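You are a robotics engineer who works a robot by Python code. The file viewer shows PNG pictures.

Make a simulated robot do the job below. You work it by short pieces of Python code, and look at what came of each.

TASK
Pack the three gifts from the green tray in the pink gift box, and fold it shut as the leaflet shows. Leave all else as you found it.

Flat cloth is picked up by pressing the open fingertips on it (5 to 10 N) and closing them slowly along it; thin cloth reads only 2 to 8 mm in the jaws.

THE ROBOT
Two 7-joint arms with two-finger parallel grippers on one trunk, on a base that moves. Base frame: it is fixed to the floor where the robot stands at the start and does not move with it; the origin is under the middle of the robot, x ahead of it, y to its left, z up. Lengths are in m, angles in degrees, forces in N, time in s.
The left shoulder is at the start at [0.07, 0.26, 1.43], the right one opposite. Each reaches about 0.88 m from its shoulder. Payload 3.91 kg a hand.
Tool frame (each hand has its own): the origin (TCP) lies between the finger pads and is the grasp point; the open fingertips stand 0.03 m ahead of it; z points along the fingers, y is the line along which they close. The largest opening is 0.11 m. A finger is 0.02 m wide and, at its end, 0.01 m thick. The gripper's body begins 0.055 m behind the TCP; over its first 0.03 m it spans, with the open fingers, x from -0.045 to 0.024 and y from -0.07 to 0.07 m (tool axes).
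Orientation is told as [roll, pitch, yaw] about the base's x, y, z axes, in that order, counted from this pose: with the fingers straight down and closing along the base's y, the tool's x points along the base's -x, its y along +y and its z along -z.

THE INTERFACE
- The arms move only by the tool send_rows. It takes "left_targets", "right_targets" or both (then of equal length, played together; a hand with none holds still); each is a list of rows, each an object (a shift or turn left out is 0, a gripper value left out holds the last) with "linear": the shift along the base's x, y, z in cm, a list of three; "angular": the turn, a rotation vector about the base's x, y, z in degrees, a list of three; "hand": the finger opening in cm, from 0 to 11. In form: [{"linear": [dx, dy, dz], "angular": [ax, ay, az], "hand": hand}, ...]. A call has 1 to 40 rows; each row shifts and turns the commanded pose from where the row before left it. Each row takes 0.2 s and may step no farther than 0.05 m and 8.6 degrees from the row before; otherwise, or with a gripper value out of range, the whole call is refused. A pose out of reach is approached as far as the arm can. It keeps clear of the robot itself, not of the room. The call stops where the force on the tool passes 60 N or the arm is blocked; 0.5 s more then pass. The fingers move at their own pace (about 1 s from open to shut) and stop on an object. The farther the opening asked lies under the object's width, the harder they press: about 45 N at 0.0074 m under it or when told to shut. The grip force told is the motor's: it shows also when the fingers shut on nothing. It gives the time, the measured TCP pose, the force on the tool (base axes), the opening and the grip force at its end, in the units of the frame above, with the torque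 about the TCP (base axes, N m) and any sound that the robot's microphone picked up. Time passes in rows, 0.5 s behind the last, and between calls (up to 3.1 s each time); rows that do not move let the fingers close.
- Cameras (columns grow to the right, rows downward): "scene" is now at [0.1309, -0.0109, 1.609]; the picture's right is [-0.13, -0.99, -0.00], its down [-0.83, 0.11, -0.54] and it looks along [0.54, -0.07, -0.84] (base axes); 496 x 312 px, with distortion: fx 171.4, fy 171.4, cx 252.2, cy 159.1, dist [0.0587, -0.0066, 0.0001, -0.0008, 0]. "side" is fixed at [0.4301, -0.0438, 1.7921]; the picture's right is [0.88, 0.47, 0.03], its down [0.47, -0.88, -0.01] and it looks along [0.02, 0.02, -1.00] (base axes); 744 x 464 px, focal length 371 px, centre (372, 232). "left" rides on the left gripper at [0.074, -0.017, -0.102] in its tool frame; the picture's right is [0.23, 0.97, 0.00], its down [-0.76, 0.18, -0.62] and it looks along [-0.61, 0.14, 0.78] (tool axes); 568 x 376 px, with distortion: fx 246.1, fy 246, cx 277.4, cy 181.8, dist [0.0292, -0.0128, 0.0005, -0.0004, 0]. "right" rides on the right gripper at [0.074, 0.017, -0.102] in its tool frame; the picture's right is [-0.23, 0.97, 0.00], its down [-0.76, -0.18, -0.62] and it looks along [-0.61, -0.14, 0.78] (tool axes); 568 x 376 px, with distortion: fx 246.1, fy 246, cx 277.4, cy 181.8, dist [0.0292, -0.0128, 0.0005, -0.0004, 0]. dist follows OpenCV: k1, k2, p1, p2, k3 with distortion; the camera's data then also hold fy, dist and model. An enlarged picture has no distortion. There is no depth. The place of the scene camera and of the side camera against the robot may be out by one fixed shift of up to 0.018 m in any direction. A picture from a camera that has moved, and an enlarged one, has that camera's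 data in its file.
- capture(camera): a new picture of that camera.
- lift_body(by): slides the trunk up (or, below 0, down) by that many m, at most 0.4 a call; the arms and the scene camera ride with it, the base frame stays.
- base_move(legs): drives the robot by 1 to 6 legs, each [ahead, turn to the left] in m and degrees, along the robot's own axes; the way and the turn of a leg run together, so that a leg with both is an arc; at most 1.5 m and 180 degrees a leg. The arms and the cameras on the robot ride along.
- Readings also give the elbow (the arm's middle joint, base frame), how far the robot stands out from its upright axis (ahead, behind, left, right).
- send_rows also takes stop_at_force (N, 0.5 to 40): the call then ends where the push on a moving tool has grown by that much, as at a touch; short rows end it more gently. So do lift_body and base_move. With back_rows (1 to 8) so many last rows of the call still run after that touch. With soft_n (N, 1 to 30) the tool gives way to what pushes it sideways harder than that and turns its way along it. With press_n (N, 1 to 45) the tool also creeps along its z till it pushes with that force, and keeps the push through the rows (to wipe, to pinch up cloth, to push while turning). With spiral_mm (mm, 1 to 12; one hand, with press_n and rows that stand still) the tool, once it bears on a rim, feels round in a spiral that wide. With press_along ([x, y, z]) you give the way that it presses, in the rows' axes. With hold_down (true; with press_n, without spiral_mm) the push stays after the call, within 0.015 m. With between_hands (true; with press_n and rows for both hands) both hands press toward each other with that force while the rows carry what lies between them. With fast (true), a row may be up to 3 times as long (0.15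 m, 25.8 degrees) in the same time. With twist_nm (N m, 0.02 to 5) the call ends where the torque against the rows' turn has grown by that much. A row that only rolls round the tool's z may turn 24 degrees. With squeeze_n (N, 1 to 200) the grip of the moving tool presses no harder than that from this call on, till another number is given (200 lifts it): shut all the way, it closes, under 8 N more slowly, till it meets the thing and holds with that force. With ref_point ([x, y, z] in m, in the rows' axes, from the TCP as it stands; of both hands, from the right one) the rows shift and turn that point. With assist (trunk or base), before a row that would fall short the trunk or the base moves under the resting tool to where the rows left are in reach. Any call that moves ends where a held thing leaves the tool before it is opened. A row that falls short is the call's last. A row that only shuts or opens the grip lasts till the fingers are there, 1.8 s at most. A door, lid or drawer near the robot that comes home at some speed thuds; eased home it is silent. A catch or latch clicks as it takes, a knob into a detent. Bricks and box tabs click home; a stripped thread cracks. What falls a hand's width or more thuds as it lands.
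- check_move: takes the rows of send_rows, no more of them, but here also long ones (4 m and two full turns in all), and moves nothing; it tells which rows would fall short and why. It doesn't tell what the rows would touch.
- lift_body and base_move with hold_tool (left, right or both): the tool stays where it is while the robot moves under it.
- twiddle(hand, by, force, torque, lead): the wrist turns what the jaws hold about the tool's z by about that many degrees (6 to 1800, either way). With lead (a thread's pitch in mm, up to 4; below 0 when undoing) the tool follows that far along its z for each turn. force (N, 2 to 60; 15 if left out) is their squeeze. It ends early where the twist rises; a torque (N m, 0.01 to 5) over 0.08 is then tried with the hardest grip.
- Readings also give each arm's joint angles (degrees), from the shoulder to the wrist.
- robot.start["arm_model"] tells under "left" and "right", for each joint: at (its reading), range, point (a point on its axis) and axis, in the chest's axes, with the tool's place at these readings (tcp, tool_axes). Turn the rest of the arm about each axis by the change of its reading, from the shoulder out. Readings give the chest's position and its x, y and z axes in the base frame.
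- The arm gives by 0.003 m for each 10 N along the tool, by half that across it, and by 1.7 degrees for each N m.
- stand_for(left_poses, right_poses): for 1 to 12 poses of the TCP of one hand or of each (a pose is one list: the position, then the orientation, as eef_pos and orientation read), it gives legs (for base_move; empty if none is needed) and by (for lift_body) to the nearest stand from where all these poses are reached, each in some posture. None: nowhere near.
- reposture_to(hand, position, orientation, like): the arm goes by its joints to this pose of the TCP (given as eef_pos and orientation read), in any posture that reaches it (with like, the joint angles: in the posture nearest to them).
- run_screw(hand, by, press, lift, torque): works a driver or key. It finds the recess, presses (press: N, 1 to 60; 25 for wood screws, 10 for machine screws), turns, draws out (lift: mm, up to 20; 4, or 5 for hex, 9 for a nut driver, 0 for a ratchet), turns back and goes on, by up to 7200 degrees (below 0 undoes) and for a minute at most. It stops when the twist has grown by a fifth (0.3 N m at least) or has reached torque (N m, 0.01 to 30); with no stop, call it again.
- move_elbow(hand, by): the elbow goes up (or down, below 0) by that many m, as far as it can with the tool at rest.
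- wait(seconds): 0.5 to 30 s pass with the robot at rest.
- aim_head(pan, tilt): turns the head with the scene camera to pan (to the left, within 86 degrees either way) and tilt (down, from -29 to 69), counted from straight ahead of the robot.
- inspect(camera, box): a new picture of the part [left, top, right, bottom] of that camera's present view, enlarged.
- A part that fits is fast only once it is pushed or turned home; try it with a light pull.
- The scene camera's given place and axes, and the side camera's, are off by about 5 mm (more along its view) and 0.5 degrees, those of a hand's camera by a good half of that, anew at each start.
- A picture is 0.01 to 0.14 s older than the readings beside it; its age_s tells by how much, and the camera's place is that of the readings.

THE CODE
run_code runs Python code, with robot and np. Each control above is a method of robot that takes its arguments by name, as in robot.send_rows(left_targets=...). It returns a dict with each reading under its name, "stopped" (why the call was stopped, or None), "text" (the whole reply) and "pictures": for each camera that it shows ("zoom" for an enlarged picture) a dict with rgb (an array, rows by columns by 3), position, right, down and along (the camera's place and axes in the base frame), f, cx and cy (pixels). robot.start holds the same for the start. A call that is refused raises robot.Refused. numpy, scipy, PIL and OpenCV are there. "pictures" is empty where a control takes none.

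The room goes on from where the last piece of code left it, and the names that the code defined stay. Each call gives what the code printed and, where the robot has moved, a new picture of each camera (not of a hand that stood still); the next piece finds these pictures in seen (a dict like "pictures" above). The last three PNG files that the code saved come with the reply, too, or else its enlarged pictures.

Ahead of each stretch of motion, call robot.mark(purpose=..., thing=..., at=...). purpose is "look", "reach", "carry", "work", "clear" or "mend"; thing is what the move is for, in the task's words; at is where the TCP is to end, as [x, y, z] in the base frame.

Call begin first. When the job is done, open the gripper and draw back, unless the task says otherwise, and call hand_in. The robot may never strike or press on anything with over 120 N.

Request:
begin()

```text
The code runs in /workdir/runs/start0.
t: 0.0
left_eef_pos: [0.6189, 0.134, 1.0406]
left_orientation: [0.0, -0.1, -0.1]
left_wrist_force: [-0.5, 0.2, 0.7]
left_moment: [0.0, 0.01, 0.0]
left_gripper_width: 0.1097
left_finger_force: 0.0
left_joint angles: [38.1, -9.4, -5.2, 70.7, -12.1, -110.0, 21.3]
left_elbow: [0.3227, 0.1953, 1.1553]
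right_eef_pos: [0.5182, -0.3567, 1.016]
right_orientation: [0.0, 0.0, -0.1]
right_wrist_force: [0.7, -0.8, -0.5]
right_moment: [0.01, 0.01, 0.03]
right_gripper_width: 0.1101
right_finger_force: 0.0
right_joint angles: [67.0, 44.3, -80.8, 86.2, -81.6, -15.7, 129.5]
right_elbow: [0.3394, -0.5041, 1.322]
trunk travel left (down, up): [-0.94, 0.0]
robot x, y, heading: [0.0001, -0.0014, 0.0]
stands out: [0.668, 0.284, 0.325, 0.578]
chest position: [-0.0, -0.0001, 1.4296]
chest axes: [[1.0, 0.0, -0.0002], [0.0, 1.0, 0.0002], [0.0002, -0.0002, 1.0]]
head pan, tilt: [-7.5, 57.3]
at 0 s; pictures: scene, right, left, side
```

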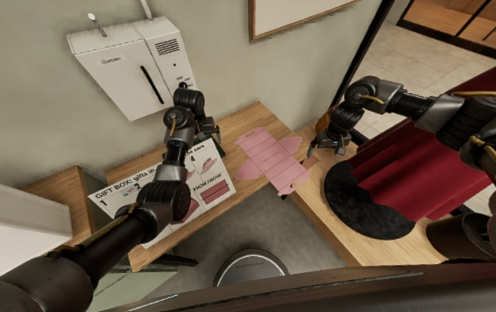

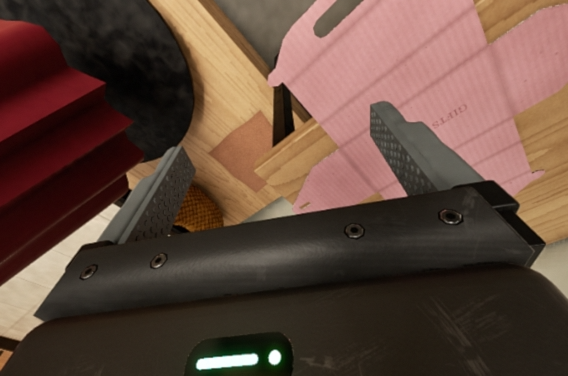

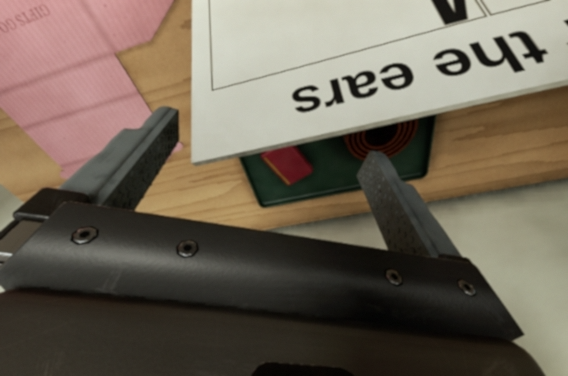

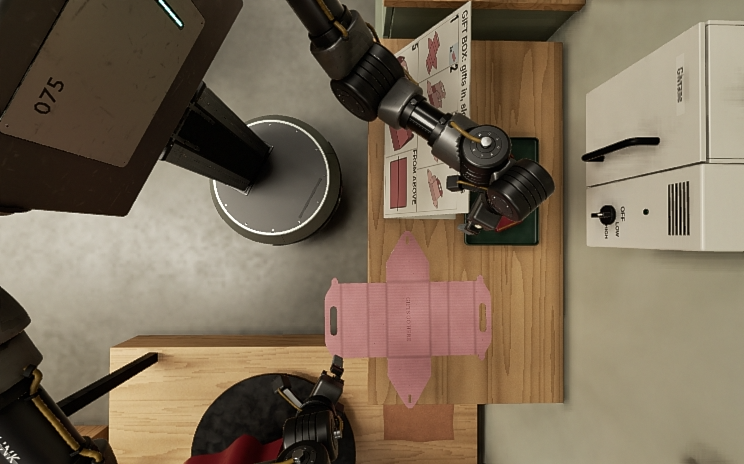

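```python
from PIL import Image
import json
def save(p,name):
    Image.fromarray(np.asarray(p['rgb']).astype(np.uint8)).save(name)
def insp(cam,box,name):
    r=robot.inspect(camera=cam,box=box)
    p=r['pictures']['zoom']; save(p,name); return p
z1=insp('side',[370,0,500,230],'a.png')
z2=insp('side',[310,220,510,420],'b.png')
z3=insp('scene',[80,130,245,255],'c.png')
print({k:(v if k!='rgb' else v.shape) for k,v in z1.items()})
print(robot.start.keys())
print(robot.start['arm_model'])
for k,p in robot.start['pictures'].items(): print(k,{k:(v if k!='rgb' else v.shape) for k,v in p.items()})
```

```text
{'position': array([ 0.4301, -0.0438,  1.7921]), 'right': array([0.8834, 0.4677, 0.0299]), 'down': array([ 0.4681, -0.8836, -0.0084]), 'along': array([ 0.0225,  0.0214, -0.9995]), 'f': 748.4, 'cx': 244.9, 'cy': 468.0, 'age_s': 0.045, 'rgb': (464, 744, 3)}
dict_keys(['stopped', 'text', 't', 'left_eef_pos', 'left_orientation', 'left_wrist_force', 'left_moment', 'left_gripper_width', 'left_finger_force', 'left_joint angles', 'left_elbow', 'right_eef_pos', 'right_orientation', 'right_wrist_force', 'right_moment', 'right_gripper_width', 'right_finger_force', 'right_joint angles', 'right_elbow', 'trunk travel left (down, up)', 'robot x, y, heading', 'stands out', 'chest position', 'chest axes', 'head pan, tilt', 'pictures', 'arm_model'])
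{'left': {'at': [38.14, -9.39, -5.18, 70.71, -12.12, -110.05, 21.29], 'range': [[-66.0, 170.0], [-23.0, 147.0], [-147.0, 147.0], [2.0, 144.0], [-84.0, 84.0], [-115.0, 115.0], [-172.0, 172.0]], 'point': [[0.0697, 0.188, 0.0001], [0.0697, 0.2604, 0.0], [0.1389, 0.2418, -0.088], [0.3244, 0.1958, -0.2741], [0.5505, 0.1599, -0.2254], [0.6184, 0.1335, -0.1988], [0.6184, 0.1335, -0.2538]], 'axis': [[0.0, -1.0, 0.0002], [0.7864, 0.0001, 0.6178], [-0.6095, 0.1633, 0.7758], [-0.1714, -0.9826, 0.0722], [-0.3195, 0.1248, 0.9393], [-0.3632, -0.9317, 0.0002], [-0.0001, 0.0003, 1.0]], 'slides': [False, False, False, False, False, False, False], 'tcp': [0.6184, 0.1334, -0.3888], 'tool_axes': [[-1.0, 0.0001, -0.0001], [0.0001, 1.0, -0.0003], [0.0001, -0.0003, -1.0]]}, 'right': {'at': [67.04, 44.3, -80.84, 86.24, -81.62, -15.69, 129.47], 'range': [[-66.0, 170.0], [-23.0, 147.0], [-147.0, 147.0], [2.0, 144.0], [-84.0, 84.0], [-115.0, 115.0], [-172.0, 172.0]], 'point': [[0.0697, -0.1876, 0.0001], [0.0697, -0.2599, 0.0001], [0.1445, -0.3392, -0.0315], [0.3407, -0.5023, -0.1092], [0.5311, -0.3723, -0.1502], [0.5178, -0.3562, -0.2248], [0.5178, -0.3562, -0.2798]], 'axis': [[0.0, -1.0, 0.0002], [-0.3899, -0.0001, -0.9209], [0.6591, -0.6984, -0.2789], [0.2826, -0.1138, 0.9525], [0.612, -0.7432, -0.2703], [0.772, 0.6357, 0.0], [0.0001, -0.0001, -1.0]], 'slides': [False, False, False, False, False, False, False], 'tcp': [0.5178, -0.3562, -0.4148], 'tool_axes': [[-1.0, 0.0001, -0.0001], [0.0001, 1.0, -0.0001], [0.0001, -0.0001, -1.0]]}}
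scene {'position': array([ 0.1309, -0.0109,  1.609 ]), 'right': array([-1.305e-01, -9.914e-01, -1.000e-04]), 'down': array([-0.8347,  0.11  , -0.5396]), 'along': array([ 0.535 , -0.0703, -0.8419]), 'f': 171.4, 'cx': 252.2, 'cy': 159.1, 'fy': 171.4, 'dist': array([ 0.0587, -0.0066,  0.0001, -0.0008,  0.    ]), 'model': 'radial', 'age_s': 0.026, 'rgb': (312, 496, 3)}
right {'position': array([ 0.4438, -0.3395,  1.1178]), 'right': array([ 0.2271,  0.9738, -0.0017]), 'down': array([ 0.7626, -0.1767,  0.6222]), 'along': array([ 0.6056, -0.1427, -0.7828]), 'f': 246.1, 'cx': 277.4, 'cy': 181.8, 'fy': 246.0, 'dist': array([ 0.0292, -0.0128,  0.0005, -0.0004,  0.    ]), 'model': 'radial', 'age_s': 0.029, 'rgb': (376, 568, 3)}
left {'position': array([0.5459, 0.1171, 1.1418]), 'right': array([-2.263e-01,  9.741e-01,  6.000e-04]), 'down': array([0.7622, 0.1767, 0.6228]), 'along': array([ 0.6065,  0.1414, -0.7824]), 'f': 246.1, 'cx': 277.4, 'cy': 181.8, 'fy': 246.0, 'dist': array([ 0.0292, -0.0128,  0.0005, -0.0004,  0.    ]), 'model': 'radial', 'age_s': 0.03, 'rgb': (376, 568, 3)}
side {'position': array([ 0.4301, -0.0438,  1.7921]), 'right': array([0.8834, 0.4677, 0.0299]), 'down': array([ 0.4681, -0.8836, -0.0084]), 'along': array([ 0.0225,  0.0214, -0.9995]), 'f': 371.0, 'cx': 372.0, 'cy': 232.0, 'age_s': 0.045, 'rgb': (464, 744, 3)}
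at 0 s; pictures: a.png, b.png, c.png
```

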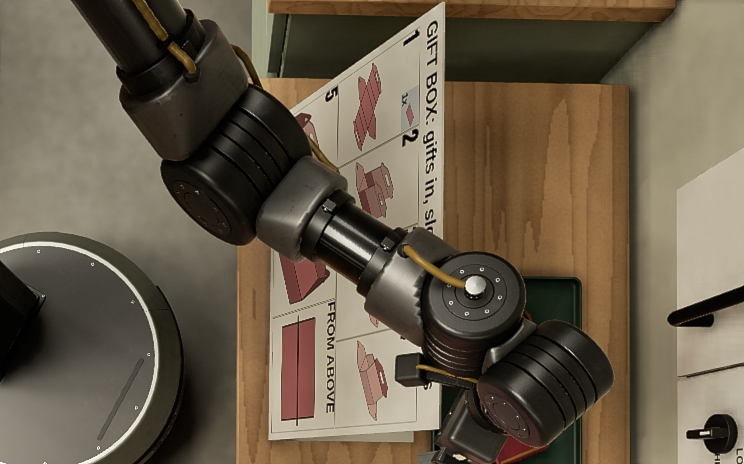

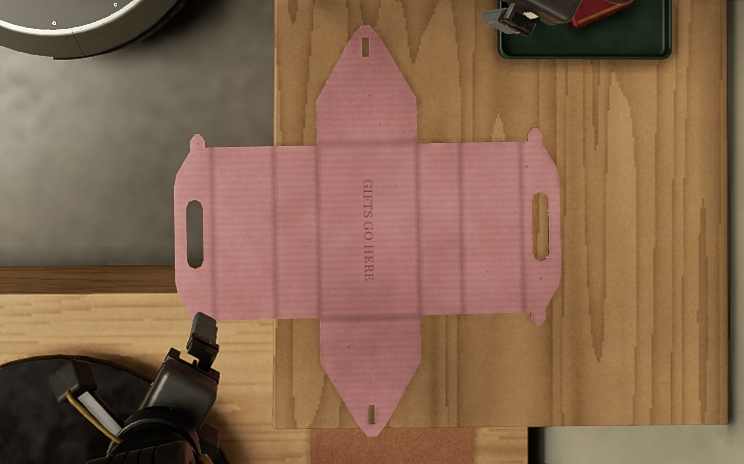

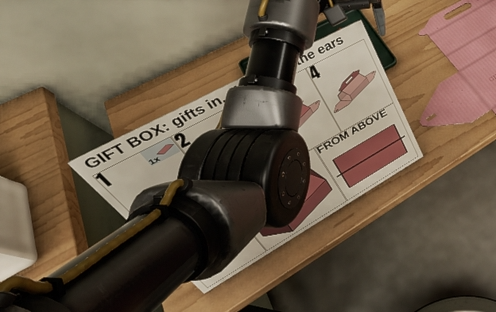

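```python
z1=insp('side',[380,130,480,225],'a.png')
z2=insp('side',[440,125,560,255],'b.png')
z3=insp('side',[390,0,480,120],'c.png')
```

```text
at 0 s; pictures: a.png, b.png, c.png
```

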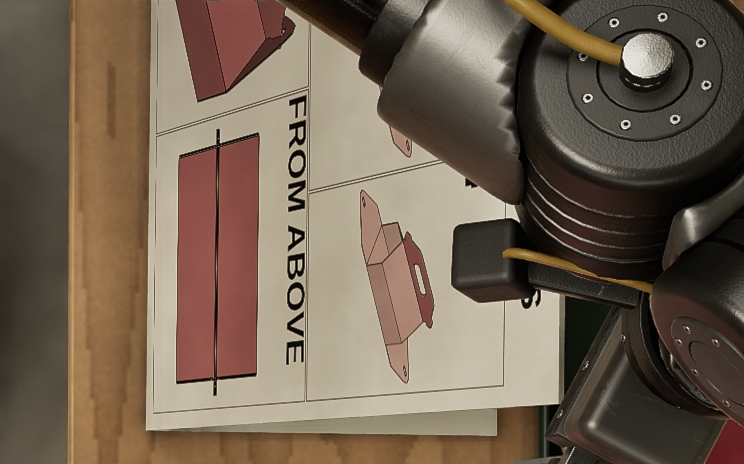

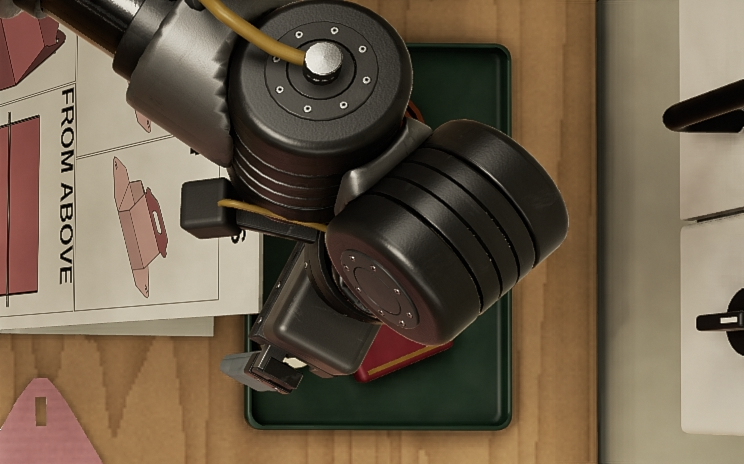

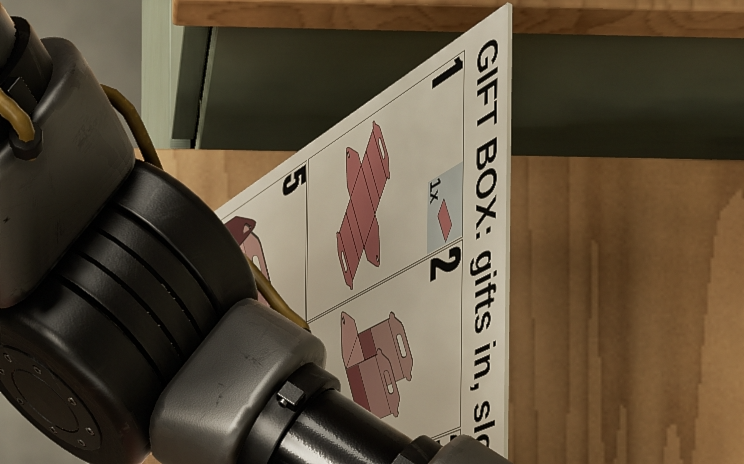

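```python
z4=insp('left',[220,90,460,230],'a.png')
z5=insp('right',[250,0,568,230],'b.png')
z6=insp('scene',[220,110,330,210],'c.png')
```

```text
at 0 s; pictures: a.png, b.png, c.png
```

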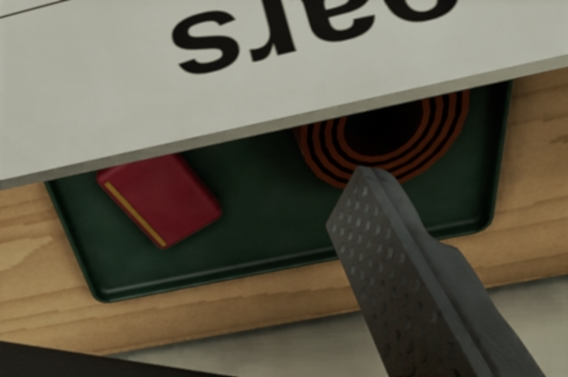

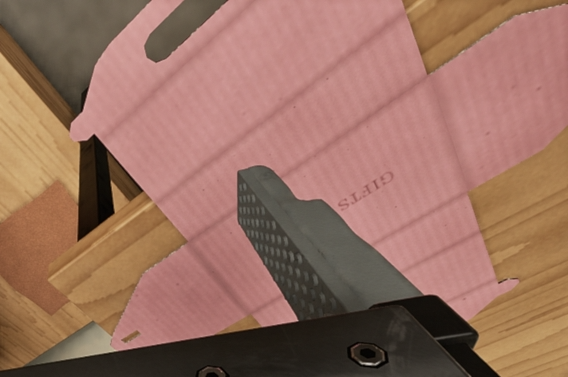

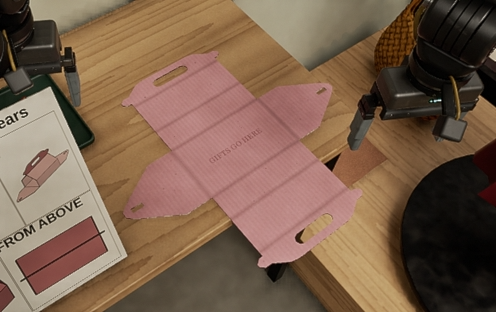

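```python
import cv2
def ray(p,uv):
    u,v=uv
    if 'dist' in p and p.get('dist') is not None:
        K=np.array([[p['f'],0,p['cx']],[0,p.get('fy',p['f']),p['cy']],[0,0,1]])
        x,y=cv2.undistortPoints(np.array([[[u,v]]],float),K,np.array(p['dist'],float))[0,0]
    else:
        x=(u-p['cx'])/p['f'];y=(v-p['cy'])/p.get('fy',p['f'])
    d=x*np.array(p['right'])+y*np.array(p['down'])+np.array(p['along'])
    return np.array(p['position'],float),d/np.linalg.norm(d)
def onz(p,uv,z):
    o,d=ray(p,uv);return o+d*(z-o[2])/d[2]
def proj(p,P):
    q=np.array(P,float)-p['position']
    x=q@p['right']/(q@p['along']);y=q@p['down']/(q@p['along'])
    if p.get('dist') is not None:
        k1,k2,p1,p2,k3=p['dist'];r2=x*x+y*y
        s=1+k1*r2+k2*r2*r2+k3*r2**3
        x,y=x*s+2*p1*x*y+p2*(r2+2*x*x),y*s+p1*(r2+2*y*y)+2*p2*x*y
    return np.array([p['f']*x+p['cx'],p.get('fy',p['f'])*y+p['cy']])
def tri(*obs):
    A=np.zeros((3,3));b=np.zeros(3);R=[]
    for p,uv in obs:
        o,d=ray(p,uv);M=np.eye(3)-np.outer(d,d);A+=M;b+=M@o;R.append((o,M))
    P=np.linalg.solve(A,b)
    return P,[round(float(np.linalg.norm(M@(P-o))),4) for o,M in R]
np.set_printoptions(precision=4,suppress=True)
zs=insp('side',[310,220,510,420],'b.png')
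zc=z6; zr=z5
pts={'slotR':[(zs,(371.5,414)),(zc,(320.5,90)),(zr,(130,337))],
'baseNL':[(zs,(317,145)),(zc,(213,199)),(zr,(428,74))],
'baseFL':[(zs,(417,144)),(zc,(170.5,150)),(zr,(467,192))],
'baseNR':[(zs,(320,318)),(zc,(300,141)),(zr,(186,243))],
'tablecorner':[(zs,(275,428)),(zr,(48,275))],
'earFL':[(zs,(535,128)),(zc,(122,105)),(zr,(517,281))],
'slotL':[(zs,(365,47)),(zc,(136,208))],
}
for k,o in pts.items():
    print(k,tri(*o), tri(o[0],o[-1])[0], tri(*o[1:])[0] if len(o)>2 else '')
```

```text
slotR (array([ 0.745 , -0.3646,  0.8107]), [0.0015, 0.002, 0.0022]) [ 0.7463 -0.364   0.8094] [ 0.7369 -0.3622  0.819 ]
baseNL (array([ 0.5475, -0.1241,  0.8029]), [0.0017, 0.0035, 0.002]) [ 0.5487 -0.1236  0.8048] [ 0.5458 -0.1247  0.8046]
baseFL (array([ 0.6504, -0.0675,  0.8039]), [0.0016, 0.0013, 0.0005]) [ 0.6498 -0.0688  0.8052] [ 0.651  -0.0663  0.8027]
baseNR (array([ 0.642 , -0.2975,  0.807 ]), [0.0023, 0.0048, 0.0026]) [ 0.6437 -0.2961  0.8084] [ 0.6357 -0.2971  0.8151]
tablecorner (array([ 0.6578, -0.4306,  0.7982]), [0.0034, 0.0034]) [ 0.6578 -0.4306  0.7982] 
earFL (array([0.7636, 0.0119, 0.8023]), [0.001, 0.0006, 0.0012]) [0.7634 0.0117 0.8022] [0.7633 0.0123 0.8023]
slotL (array([0.5462, 0.0036, 0.7982]), [0.0017, 0.0017]) [0.5462 0.0036 0.7982]
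at 0 s; pictures: b.png
```

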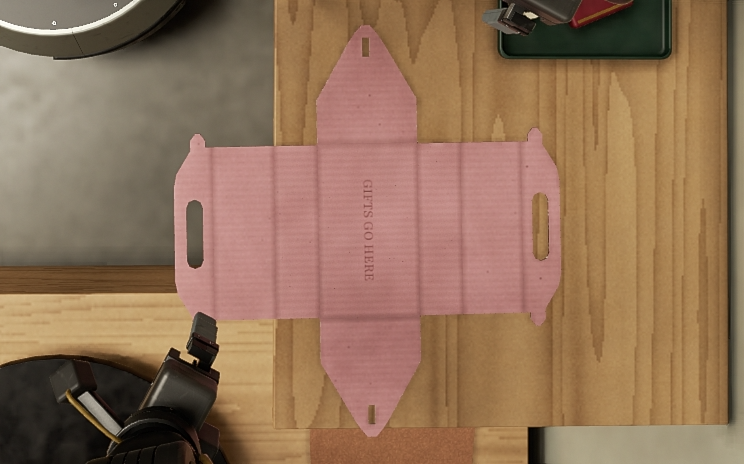

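```python
ZT=0.803
tiles=[]
for (l,t) in [(315,270),(315,300),(385,265),(385,300),(346,220),(346,345)]:
    tiles.append(robot.inspect(camera='side',box=[l,t,l+124,t+77])['pictures']['zoom'])
c=[onz(zs,uv,ZT) for uv in [(317,145),(417,143.5),(420.5,316),(320,318)]]
C0=np.mean(c,0);U=(c[1]-c[0]+c[2]-c[3]);U/=np.linalg.norm(U);V=(c[0]-c[3]+c[1]-c[2]);V/=np.linalg.norm(V)
print(C0,U,V,np.degrees(np.arctan2(U[1],U[0])),np.degrees(np.arctan2(-V[0],V[1])))
def projN(p,P):
    q=P-np.array(p['position'])
    w=q@p['along']
    x=q@p['right']/w;y=q@p['down']/w
    if p.get('dist') is not None:
        k1,k2,p1,p2,k3=p['dist'];r2=x*x+y*y
        s=1+k1*r2+k2*r2*r2+k3*r2**3
        x,y=x*s+2*p1*x*y+p2*(r2+2*x*x),y*s+p1*(r2+2*y*y)+2*p2*x*y
    return (p['f']*x+p['cx']).astype(np.float32),(p.get('fy',p['f'])*y+p['cy']).astype(np.float32),w
def rect(ps,O,A,B,ar,br,res):
    a=np.arange(ar[0],ar[1],res);b=np.arange(br[1],br[0],-res)
    P=O+a[None,:,None]*A+b[:,None,None]*B
    out=np.zeros(P.shape[:2]+(3,),np.uint8)
    for p in ps:
        x,y,w=projN(p,P);im=np.asarray(p['rgb']).astype(np.uint8)
        m=(x>0)&(y>0)&(x<im.shape[1]-1)&(y<im.shape[0]-1)&(w>0)
        r=cv2.remap(im,x,y,cv2.INTER_LINEAR);out[m]=r[m]
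    return out
th=np.radians(29.0);U=np.array([np.cos(th),np.sin(th),0]);V=np.array([-np.sin(th),np.cos(th),0])
M=rect(tiles,C0,U,V,(-0.25,0.25),(-0.25,0.25),0.0005)
Image.fromarray(M).save('a.png')
save(tiles[5],'b.png');save(tiles[2],'c.png')
```

```text
[ 0.648  -0.1831  0.803 ] [0.8788 0.4772 0.    ] [-0.4838  0.8752  0.    ] 28.503941685053974 28.93478491698858
at 0 s; pictures: a.png, b.png, c.png
```

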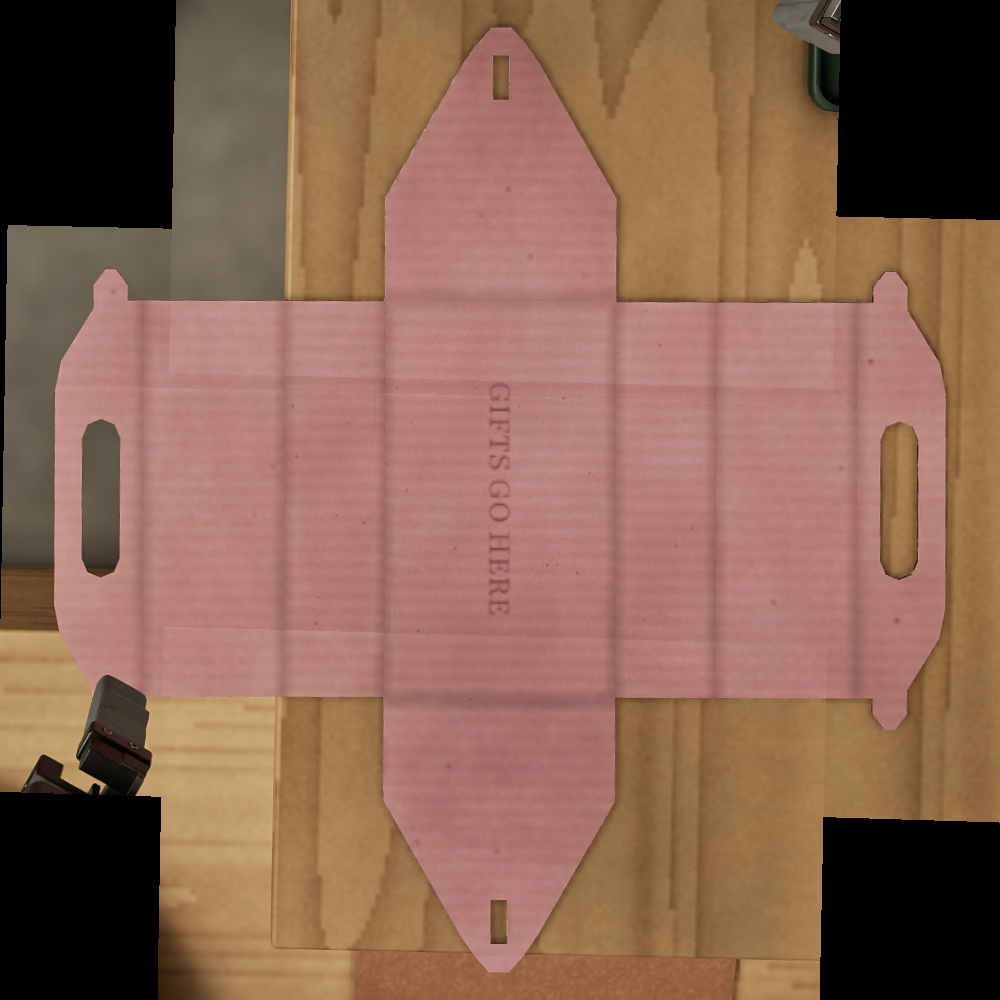

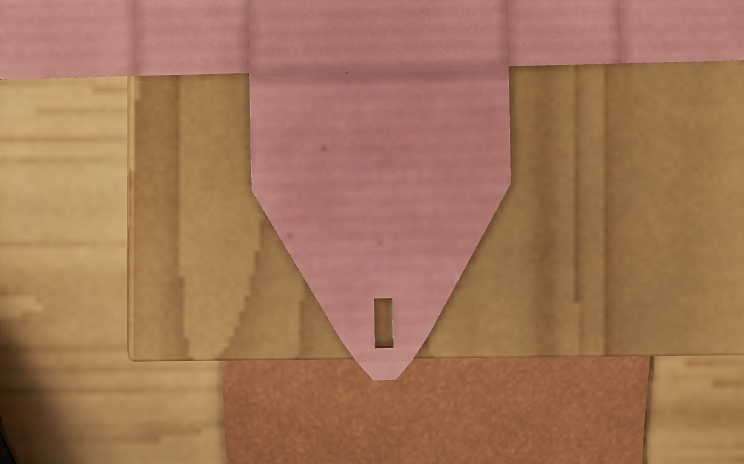

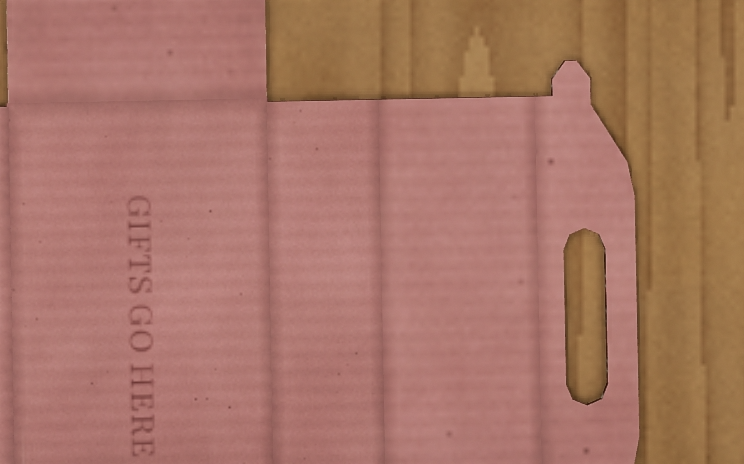

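```python
s1=insp('scene',[248,0,496,156],'a.png')
s2=insp('scene',[248,140,496,296],'b.png')
s3=insp('scene',[30,0,278,156],'c.png')
for n in 'abc':
    im=Image.open(n+'.png');im.resize((im.width*2,im.height*2),Image.LANCZOS).save(n+'.png')
```

```text
at 0 s; pictures: a.png, b.png, c.png
```

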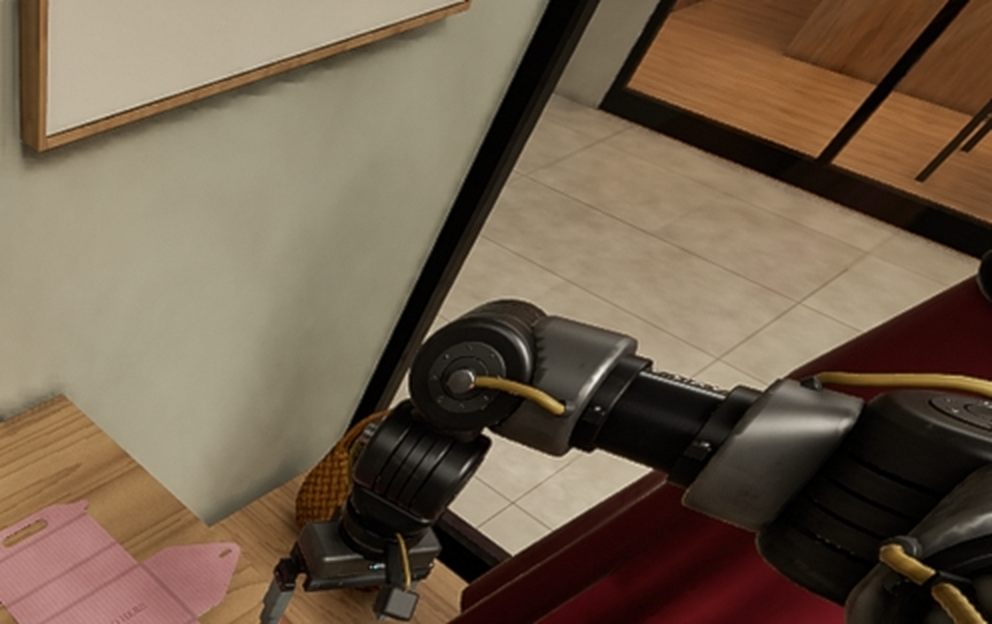

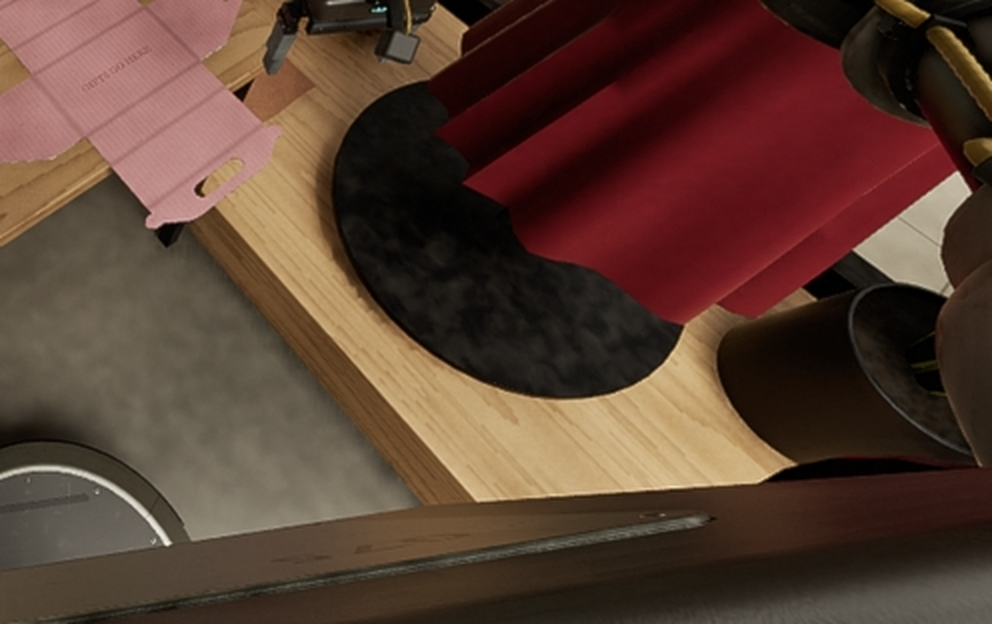

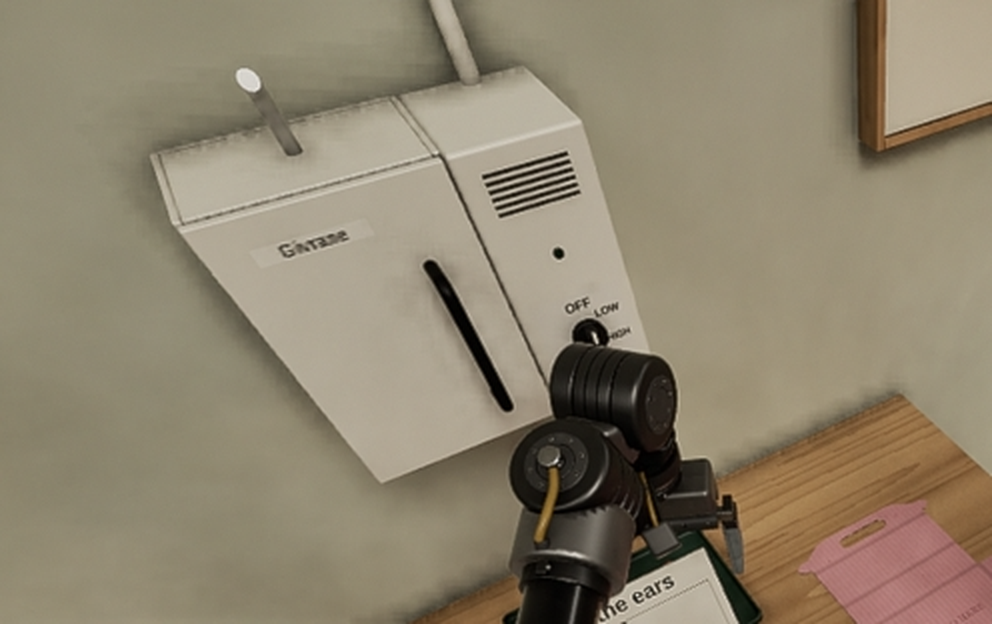

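```python
s4=insp('side',[0,232,372,464],'a.png')
s5=insp('side',[372,20,744,252],'b.png')
s6=insp('side',[150,80,450,267],'c.png')
```

```text
at 0 s; pictures: a.png, b.png, c.png
```

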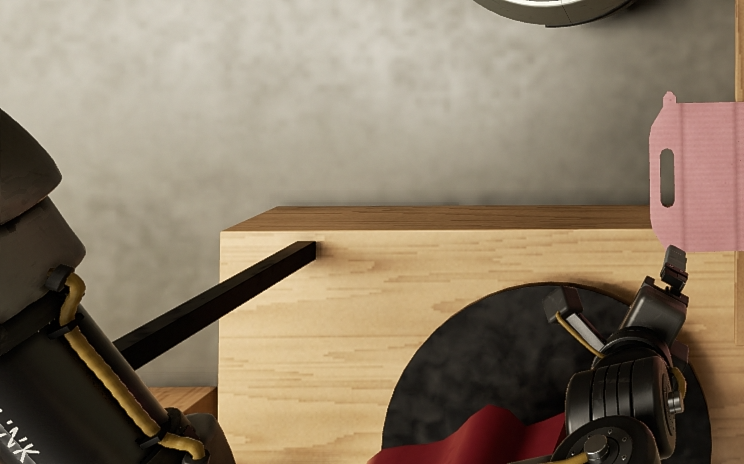

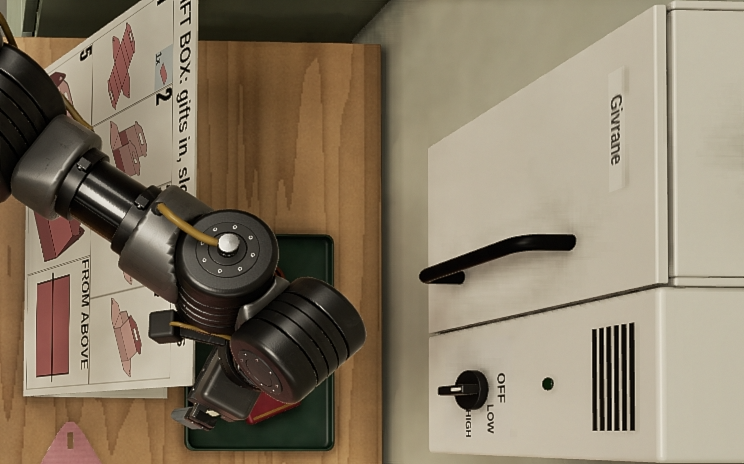

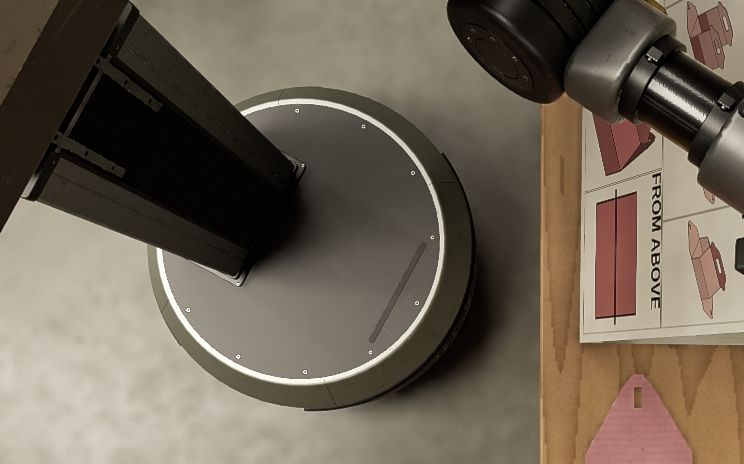

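```python
P0=robot.start['pictures']
def B(P): # box/table frame coordinates
    q=np.array(P)-C0;return np.array([q@U,q@V,P[2]])
def W(u,v,z):
    p=C0+u*U+v*V;p[2]=z;return p
h=lambda a,b:(a/2,b/2)
pts={'unit bottom front left':[(s3,h(383,483)),(s5,(428,148))],
'unit top front left':[(s3,h(178,228)),(s5,(658,4))],
'knob':[(s3,h(592,335)),(s5,(462,390))],
'led':[(s3,h(558,253)),(s5,(547,383))],
'handle bottom':[(s3,h(507,405)),(s5,(425,276))],
'leaf top left':[(P0['scene'],(88.5,195.5)),(P0['side'],(471,1.5))],
'leaf top right':[(P0['scene'],(212,137.5)),(P0['side'],(469,213)),(P0['left'],(191,163))],
'leaf bottom right':[(P0['scene'],(235.5,192)),(P0['side'],(384,218))],
'table far right':[(s3,h(901,394)),(P0['side'],(564,403))],
'plat':[(s2,h(463,185)),(s4,(497,405))],
}
for k,o in pts.items():
    P,e=tri(*o);print(k,P,B(P),e)
print('robot',B([0,0,0]),'L',B(robot.start['left_eef_pos']),'R',B(robot.start['right_eef_pos']),B(robot.start['right_elbow']))
for uv in [(465,244),(539,244),(539,139)]: print('tray',B(onz(P0['side'],uv,0.815)))
print('plat floor',B(onz(s4,(280,206),0)),B(onz(s4,(640,206),0)))
for z in (0.15,0.2,0.25):print(B(onz(s4,(220,232),z)),B(onz(s4,(312,250),z)),B(onz(s4,(545,445),z)),B(onz(s4,(545,283),z)))
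```

```text
unit bottom front left [0.6785 0.3882 1.1125] [0.3037 0.4848 1.1125] [0.0015, 0.0015]
unit top front left [0.676  0.3852 1.3521] [0.3001 0.4835 1.3521] [0.0026, 0.0026]
knob [0.7683 0.1741 1.1905] [0.2785 0.254  1.1905] [0.0011, 0.0011]
led [0.781  0.1814 1.2631] [0.2931 0.2543 1.2631] [0.0005, 0.0005]
handle bottom [0.7078 0.2546 1.1663] [0.2646 0.3538 1.1663] [0.0012, 0.0012]
leaf top left [0.4052 0.4687 1.0707] [0.1037 0.6878 1.0707] [0.0034, 0.0034]
leaf top right [0.6007 0.095  1.066 ] [0.0935 0.2662 1.066 ] [0.0026, 0.0024, 0.0035]
leaf bottom right [0.4635 0.0276 0.7983] [-0.0592  0.2737  0.7983] [0.0018, 0.0018]
table far right [ 1.1305 -0.1901  0.7969] [ 0.4187 -0.24    0.7969] [0.0014, 0.0014]
plat [ 0.4206 -0.616   0.7966] [-0.4087 -0.2684  0.7966] [0.029, 0.029]
robot [-0.478   0.4743  0.    ] L [0.1283 0.2914 1.0406] R [-0.1977 -0.0889  1.016 ] [-0.4255 -0.1312  1.322 ]
tray [0.1527 0.1986 0.815 ]
tray [0.3518 0.1946 0.815 ]
tray [0.3583 0.4755 0.815 ]
plat floor [-1.1771 -0.2252  0.    ] [-0.3284 -0.2483  0.    ]
[-1.2171 -0.2399  0.15  ] [-1.022  -0.2844  0.15  ] [-0.5275 -0.724   0.15  ] [-0.5215 -0.3711  0.15  ]
[-1.1838 -0.2257  0.2   ] [-0.9946 -0.2689  0.2   ] [-0.5151 -0.695   0.2   ] [-0.5093 -0.3528  0.2   ]
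[-1.1504 -0.2115  0.25  ] [-0.9673 -0.2533  0.25  ] [-0.5028 -0.6661  0.25  ] [-0.4972 -0.3346  0.25  ]
at 0 s; pictures: none, as the robot has not moved
```

```python
from scipy.spatial.transform import Rotation as Rot, Slerp
from scipy.optimize import least_squares
AM=robot.start['arm_model']
def rv(a,ang):
    a=np.array(a,float);a/=np.linalg.norm(a);K=np.array([[0,-a[2],a[1]],[a[2],0,-a[0]],[-a[1],a[0],0]])
    return np.eye(3)+np.sin(ang)*K+(1-np.cos(ang))*K@K
def fk(hand,q,chest):
    m=AM[hand];R=chest[1].copy();t=chest[0].copy();pts=[];axs=[]
    for i in range(7):
        p=np.array(m['point'][i]);a=np.array(m['axis'][i])
        pts.append(R@p+t);axs.append(R@a)
        Ri=rv(a,np.radians(q[i]-m['at'][i]))
        t=t+R@(p-Ri@p);R=R@Ri
    return R@np.array(m['tcp'])+t,R@np.array(m['tool_axes']).T,np.array(pts),np.array(axs)
R0=np.diag([-1.,1,-1])
def ori2R(o): return Rot.from_euler('xyz',o,degrees=True).as_matrix()@R0
def R2ori(R): return Rot.from_matrix(R@R0.T).as_euler('xyz',degrees=True)
def chest_of(r): return (np.array(r['chest position'],float),np.array(r['chest axes'],float).T)
def chest_at(u,v,hd,z=1.4296): return (W(u,v,z),rv([0,0,1],np.radians(29+hd)))
RB=np.array([U,V,[0,0,1]]).T
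def spheres(hand,q,chest,op=0.11):
    p,R,pts,ax=fk(hand,q,chest);S=[]
    for s in np.linspace(0,1,7):S.append((pts[1]+(pts[3]-pts[1])*s,0.055,'upper'))
    for s in(-.02,.02):S.append((pts[3]+ax[3]*s,0.056,'elbow'))
    for s in np.linspace(0.2,0.85,6):S.append((pts[3]+(pts[4]-pts[3])*s,0.043,'fore'))
    for s in(-.02,.02):S.append((pts[4]+ax[4]*s,0.047,'j5'));S.append((pts[5]+ax[5]*s,0.047,'j6'))
    for z in(-.15,-.12):S.append((p+R@[0,0,z],0.04,'neck'))
    for y in(-.045,-.015,.015,.045):S.append((p+R@[-.01,y,-.08],0.036,'body'))
    S.append((p+R@[.078,-.017 if hand=='left' else .017,-.11],0.026,'cam'))
    for sg in(-1,1):
        for z in(-.04,-.02,0,.018):S.append((p+R@[0,sg*(op/2+.007),z],0.012,'finger'))
    return S
def dbox(P,lo,hi):
    d=np.maximum(np.maximum(np.array(lo)-P,P-np.array(hi)),0);return np.linalg.norm(d,axis=-1)
def obst(Pw):
    P=np.c_[(Pw-C0)@U,(Pw-C0)@V,Pw[:,2]];D={}
    a=np.array([-.059,0.80]);b=np.array([.097,1.07]);x=P[:,[0,2]]
    t=np.clip((x-a)@(b-a)/((b-a)@(b-a)),0,1);d=np.linalg.norm(x-a-t[:,None]*(b-a),axis=1)
    D['leaflet']=np.hypot(d,np.maximum(np.maximum(.266-P[:,1],P[:,1]-.69),0))
    D['unit']=dbox(P,[.295,.175,1.108],[.45,.49,1.36])
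    D['handle']=dbox(P,[.255,.345,1.15],[.3,.365,1.30])
    D['knob']=dbox(P,[.265,.235,1.17],[.3,.275,1.21])
    D['wall']=.42-P[:,0]
    D['table']=dbox(P,[-.11,-.235,.76],[.42,.75,.80])
    D['manneq']=np.hypot(P[:,0]+.52,P[:,1]+.70)-.27
    return D
def clear(hand,q,chest,op=0.11,skip=('finger',)):
    S=spheres(hand,q,chest,op);Pw=np.array([s[0] for s in S]);r=np.array([s[1] for s in S]);out={}
    for k,d in obst(Pw).items():
        d=d-r
        if k=='table': d=np.where([s[2] in skip for s in S],1,d)
        i=np.argmin(d);out[k]=(round(float(d[i]),3),S[i][2])
    return out
def minclear(*a,**k):
    c=clear(*a,**k);n=min(c,key=lambda x:c[x][0]);return (c[n][0],n,c[n][1])
def ik(hand,p,R,chest,q0,w=1e-4):
    rg=np.array(AM[hand]['range'])
    q0=np.clip(q0,rg[:,0]+2.1,rg[:,1]-2.1)
    def f(q):
        pp,RR,_,_=fk(hand,q,chest)
        return np.r_[(pp-p),0.2*Rot.from_matrix(RR@R.T).as_rotvec(),w*np.radians(q-q0)]
    s=least_squares(f,q0,bounds=(rg[:,0]+2,rg[:,1]-2),x_scale=50,max_nfev=60)
    return s.x,float(np.linalg.norm(s.fun[:6]))
st=robot.start
for hnd in('left','right'):
    print(fk(hnd,st[hnd+'_joint angles'],chest_of(st))[0],clear(hnd,st[hnd+'_joint angles'],chest_of(st)))
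z2=insp('side',[440,125,560,255],'b.png')
print('red',[ (B(tri(a,b)[0]),tri(a,b)[1]) for a,b in [((z2,(369,375)),(z4,(106,183))),((z2,(438,345)),(z4,(163,246)))]])
for z in(0.82,0.83):
    print([B(onz(z4,uv,z)) for uv in [(96,177),(165,249),(222,216),(178,154)]])
    print('coil',[B(onz(z4,uv,z)) for uv in [(297,130),(468,100),(370,190),(383,120)]])
```

```text
[0.6182 0.1331 1.0403] {'leaflet': (0.018, 'finger'), 'unit': (0.101, 'body'), 'handle': (0.067, 'body'), 'knob': (0.08, 'j6'), 'wall': (0.226, 'body'), 'table': (0.284, 'body'), 'manneq': (0.834, 'body')}
[ 0.5178 -0.3563  1.0144] {'leaflet': (0.345, 'finger'), 'unit': (0.48, 'body'), 'handle': (0.548, 'body'), 'knob': (0.489, 'body'), 'wall': (0.551, 'j6'), 'table': (0.264, 'body'), 'manneq': (0.248, 'elbow')}
red [(array([0.2422, 0.2361, 0.8306]), [0.0036, 0.0036]), (array([0.2857, 0.2589, 0.85  ]), [0.0054, 0.0054])]
[array([0.2456, 0.231 , 0.82  ]), array([0.3161, 0.259 , 0.82  ]), array([0.2986, 0.3033, 0.82  ]), array([0.2436, 0.2857, 0.82  ])]
coil [array([0.2472, 0.3593, 0.82  ]), array([0.255 , 0.4583, 0.82  ]), array([0.3045, 0.4005, 0.82  ]), array([0.2547, 0.4099, 0.82  ])]
[array([0.2397, 0.2335, 0.83  ]), array([0.308 , 0.2606, 0.83  ]), array([0.2911, 0.3035, 0.83  ]), array([0.2378, 0.2866, 0.83  ])]
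coil [array([0.2413, 0.3579, 0.83  ]), array([0.2488, 0.4538, 0.83  ]), array([0.2967, 0.3978, 0.83  ]), array([0.2485, 0.4069, 0.83  ])]
at 0 s; pictures: b.png
```

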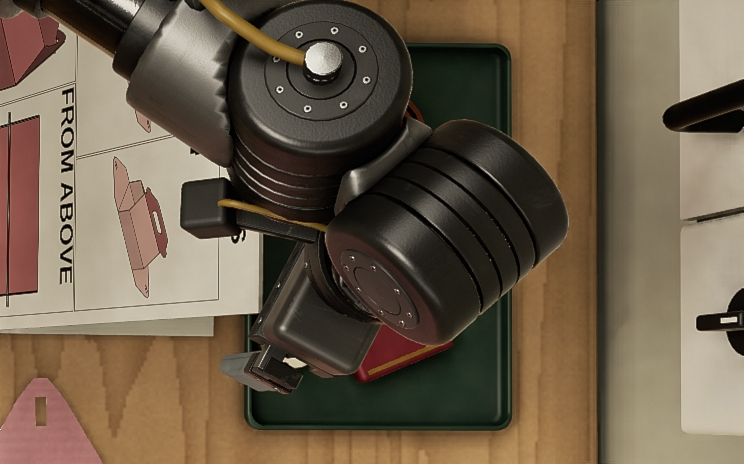

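```python
def toolR(yaw=0,tilt=0,tdir=0):
    # box frame: fingers down, closing along V at yaw 0 (camera toward -U); fingers lean by tilt toward direction tdir
    Rl=rv([np.sin(np.radians(tdir)),-np.cos(np.radians(tdir)),0],np.radians(tilt))@rv([0,0,1],np.radians(yaw))@R0
    return RB@Rl
print(RB.T@toolR(0,20,0)[:,2])
def family(hand,p,R,chest,n=10,seed=0):
    rng=np.random.default_rng(seed);rg=np.array(AM[hand]['range']);out=[]
    for i in range(n):
        q0=np.array([rng.uniform(0,80),rng.uniform(-10,70),rng.uniform(-100,100),rng.uniform(30,100),rng.uniform(-60,60),rng.uniform(-90,90),rng.uniform(-120,120)])
        q,e=ik(hand,p,R,chest,q0)
        if e<1e-3: out.append(q)
    return out
import time
qL=np.array(st['left_joint angles']);t0=time.time()
for stand in [(-.38,.25,-45),(-.35,.30,-45),(-.32,.28,-45),(-.35,.2,-45),(-.34,.3,-60)]:
    ch=chest_at(*stand);print(stand)
    for nm,(u,v,z,yaw,tilt,td) in {'coil':(.25,.405,.835,-29,0,0),'coilT':(.25,.405,.835,-29,12,0),'red':(.27,.27,.835,20,0,0),'3rd':(.2,.33,.835,-29,0,0),'box':(0,0,.84,0,0,0)}.items():
        q,e=ik('left',W(u,v,z),toolR(yaw,tilt,td),ch,qL)
        F=family('left',W(u,v,z),toolR(yaw,tilt,td),ch,8)
        b=max(F,key=lambda q:minclear('left',q,ch)[0]) if F else q
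        print('  ',nm,round(e,4),q.round(),minclear('left',q,ch),'| best',b.round(),minclear('left',b,ch))
print(time.time()-t0)
```

```text
[ 0.342   0.     -0.9397]
(-0.38, 0.25, -45)
   coil 0.0 [  6.   8.  52.  79. -29. -89.  -8.] (-0.04, 'leaflet', 'fore') | best [  0.  41.   6.  69. -73. -47.  75.] (-0.009, 'unit', 'j5')
   coilT 0.0 [ -3.  10.  45.  85. -37. -75.   9.] (-0.038, 'leaflet', 'fore') | best [  2.  60. -37.  84. -42. -34.  97.] (0.021, 'unit', 'j5')
   red 0.0 [ 13.   7.  28.  73.   4. -87.  32.] (-0.033, 'leaflet', 'fore') | best [ 26.   1.  36.  61.  66. -74. -33.] (-0.016, 'leaflet', 'fore')
   3rd 0.0 [  2.   1.  41.  88. -23. -91.  -2.] (-0.035, 'leaflet', 'fore') | best [  42.   -9.   87.   80.   73.  -45. -137.] (0.016, 'leaflet', 'fore')
   box 0.0 [ 10.  -5. -26.  78.  15. -89.  57.] (0.084, 'table', 'body') | best [ 14. -14. -25.  69.  66. -83.   7.] (0.084, 'table', 'body')
(-0.35, 0.3, -45)
   coil 0.0 [  4.   4.  45.  85. -25. -90.  -4.] (-0.038, 'leaflet', 'fore') | best [  33.   -4.   71.   74.   79.  -57. -128.] (-0.009, 'leaflet', 'fore')
   coilT 0.0 [ -6.  10.  34.  90. -38. -75.  22.] (-0.03, 'leaflet', 'fore') | best [  4.  55. -36.  89. -47. -42. 101.] (0.016, 'unit', 'j5')
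   red 0.0 [ 12.   4.  20.  75.   7. -88.  37.] (-0.041, 'leaflet', 'fore') | best [ 60.  -8. 111.  68.  56. -18. -85.] (-0.026, 'unit', 'j5')
   3rd 0.0 [ -0.  -1.  32.  92. -20. -91.   4.] (-0.04, 'leaflet', 'fore') | best [  43.  -17.   86.   84.   71.  -43. -132.] (0.013, 'leaflet', 'fore')
   box 0.0 [ 15. -10. -31.  69.  18. -86.  59.] (0.084, 'table', 'body') | best [  66.   -5. -126.   62.  -50.   -8. -153.] (0.084, 'table', 'body')
(-0.32, 0.28, -45)
   coil 0.0 [  0.  -0.  50.  91. -26. -91.  -8.] (-0.038, 'leaflet', 'fore') | best [  37.   -6.   85.   82.   77.  -51. -141.] (-0.014, 'unit', 'j5')
   coilT 0.0 [ -9.   4.  40.  95. -35. -76.  13.] (-0.034, 'leaflet', 'fore') | best [  0.  59. -40.  95. -43. -43. 104.] (0.013, 'unit', 'j5')
   red 0.0 [  6.   2.  21.  83.   7. -90.  37.] (-0.043, 'leaflet', 'fore') | best [ 16.  33. -16.  71. -76. -53. 146.] (-0.027, 'unit', 'j5')
   3rd 0.0 [ -5.  -4.  34.  97. -20. -91.   2.] (-0.039, 'leaflet', 'fore') | best [  36.  -19.   81.   90.   76.  -50. -134.] (0.008, 'leaflet', 'fore')
   box 0.0 [ 11.  -8. -35.  75.  19. -88.  62.] (0.072, 'leaflet', 'elbow') | best [  59.   -1. -112.   67.  -59.  -21. -157.] (0.084, 'table', 'body')
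(-0.35, 0.2, -45)
   coil 0.0 [  3.   6.  62.  83. -31. -90. -15.] (-0.038, 'leaflet', 'fore') | best [-10.  42.  13.  75. -73. -44.  73.] (-0.008, 'unit', 'j5')
   coilT 0.0 [ -7.   8.  55.  88. -46. -74.   9.] (-0.038, 'leaflet', 'fore') | best [ -4.  67. -43.  90. -32. -30.  99.] (0.02, 'unit', 'j5')
   red 0.0 [  6.   5.  35.  82.   2. -89.  28.] (-0.033, 'leaflet', 'fore') | best [  8.  26.  19.  68. -78. -68. 118.] (-0.02, 'leaflet', 'fore')
   3rd 0.0 [ -2.  -3.  48.  94. -16. -91. -17.] (-0.03, 'leaflet', 'fore') | best [  35.   -8.   84.   86.   79.  -53. -144.] (0.019, 'leaflet', 'fore')
   box 0.0 [  2.  -1. -29.  89.  14. -92.  60.] (0.084, 'table', 'body') | best [  8.  -9. -35.  78.  82. -88.  -1.] (0.084, 'table', 'body')
(-0.34, 0.3, -60)
   coil 0.0 [  0.  -1.  72.  92. -25. -91. -16.] (-0.039, 'leaflet', 'fore') | best [-23.  35.  28.  84. -75. -48.  83.] (-0.014, 'unit', 'j5')
   coilT 0.0 [-10.  -1.  65.  96. -40. -76.   7.] (-0.038, 'leaflet', 'fore') | best [-25.  67. -28.  97. -28. -36. 110.] (0.009, 'unit', 'j5')
   red 0.0 [  3.   2.  43.  87.   7. -90.  31.] (-0.038, 'leaflet', 'fore') | best [ 54.   1. 112.  80.  63. -32. -90.] (-0.029, 'unit', 'j5')
   3rd 0.0 [ -4.  -7.  56.  99. -16. -91.  -9.] (-0.032, 'leaflet', 'fore') | best [  40.   -6.  101.   93.   75.  -50. -144.] (0.026, 'leaflet', 'fore')
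   box 0.0 [  6.  -2. -22.  85.  20. -91.  62.] (0.063, 'leaflet', 'elbow') | best [ 13. -15. -14.  72.  82. -78.  -4.] (0.084, 'table', 'body')
13.261067628860474
at 0 s; pictures: none, as the robot has not moved
```

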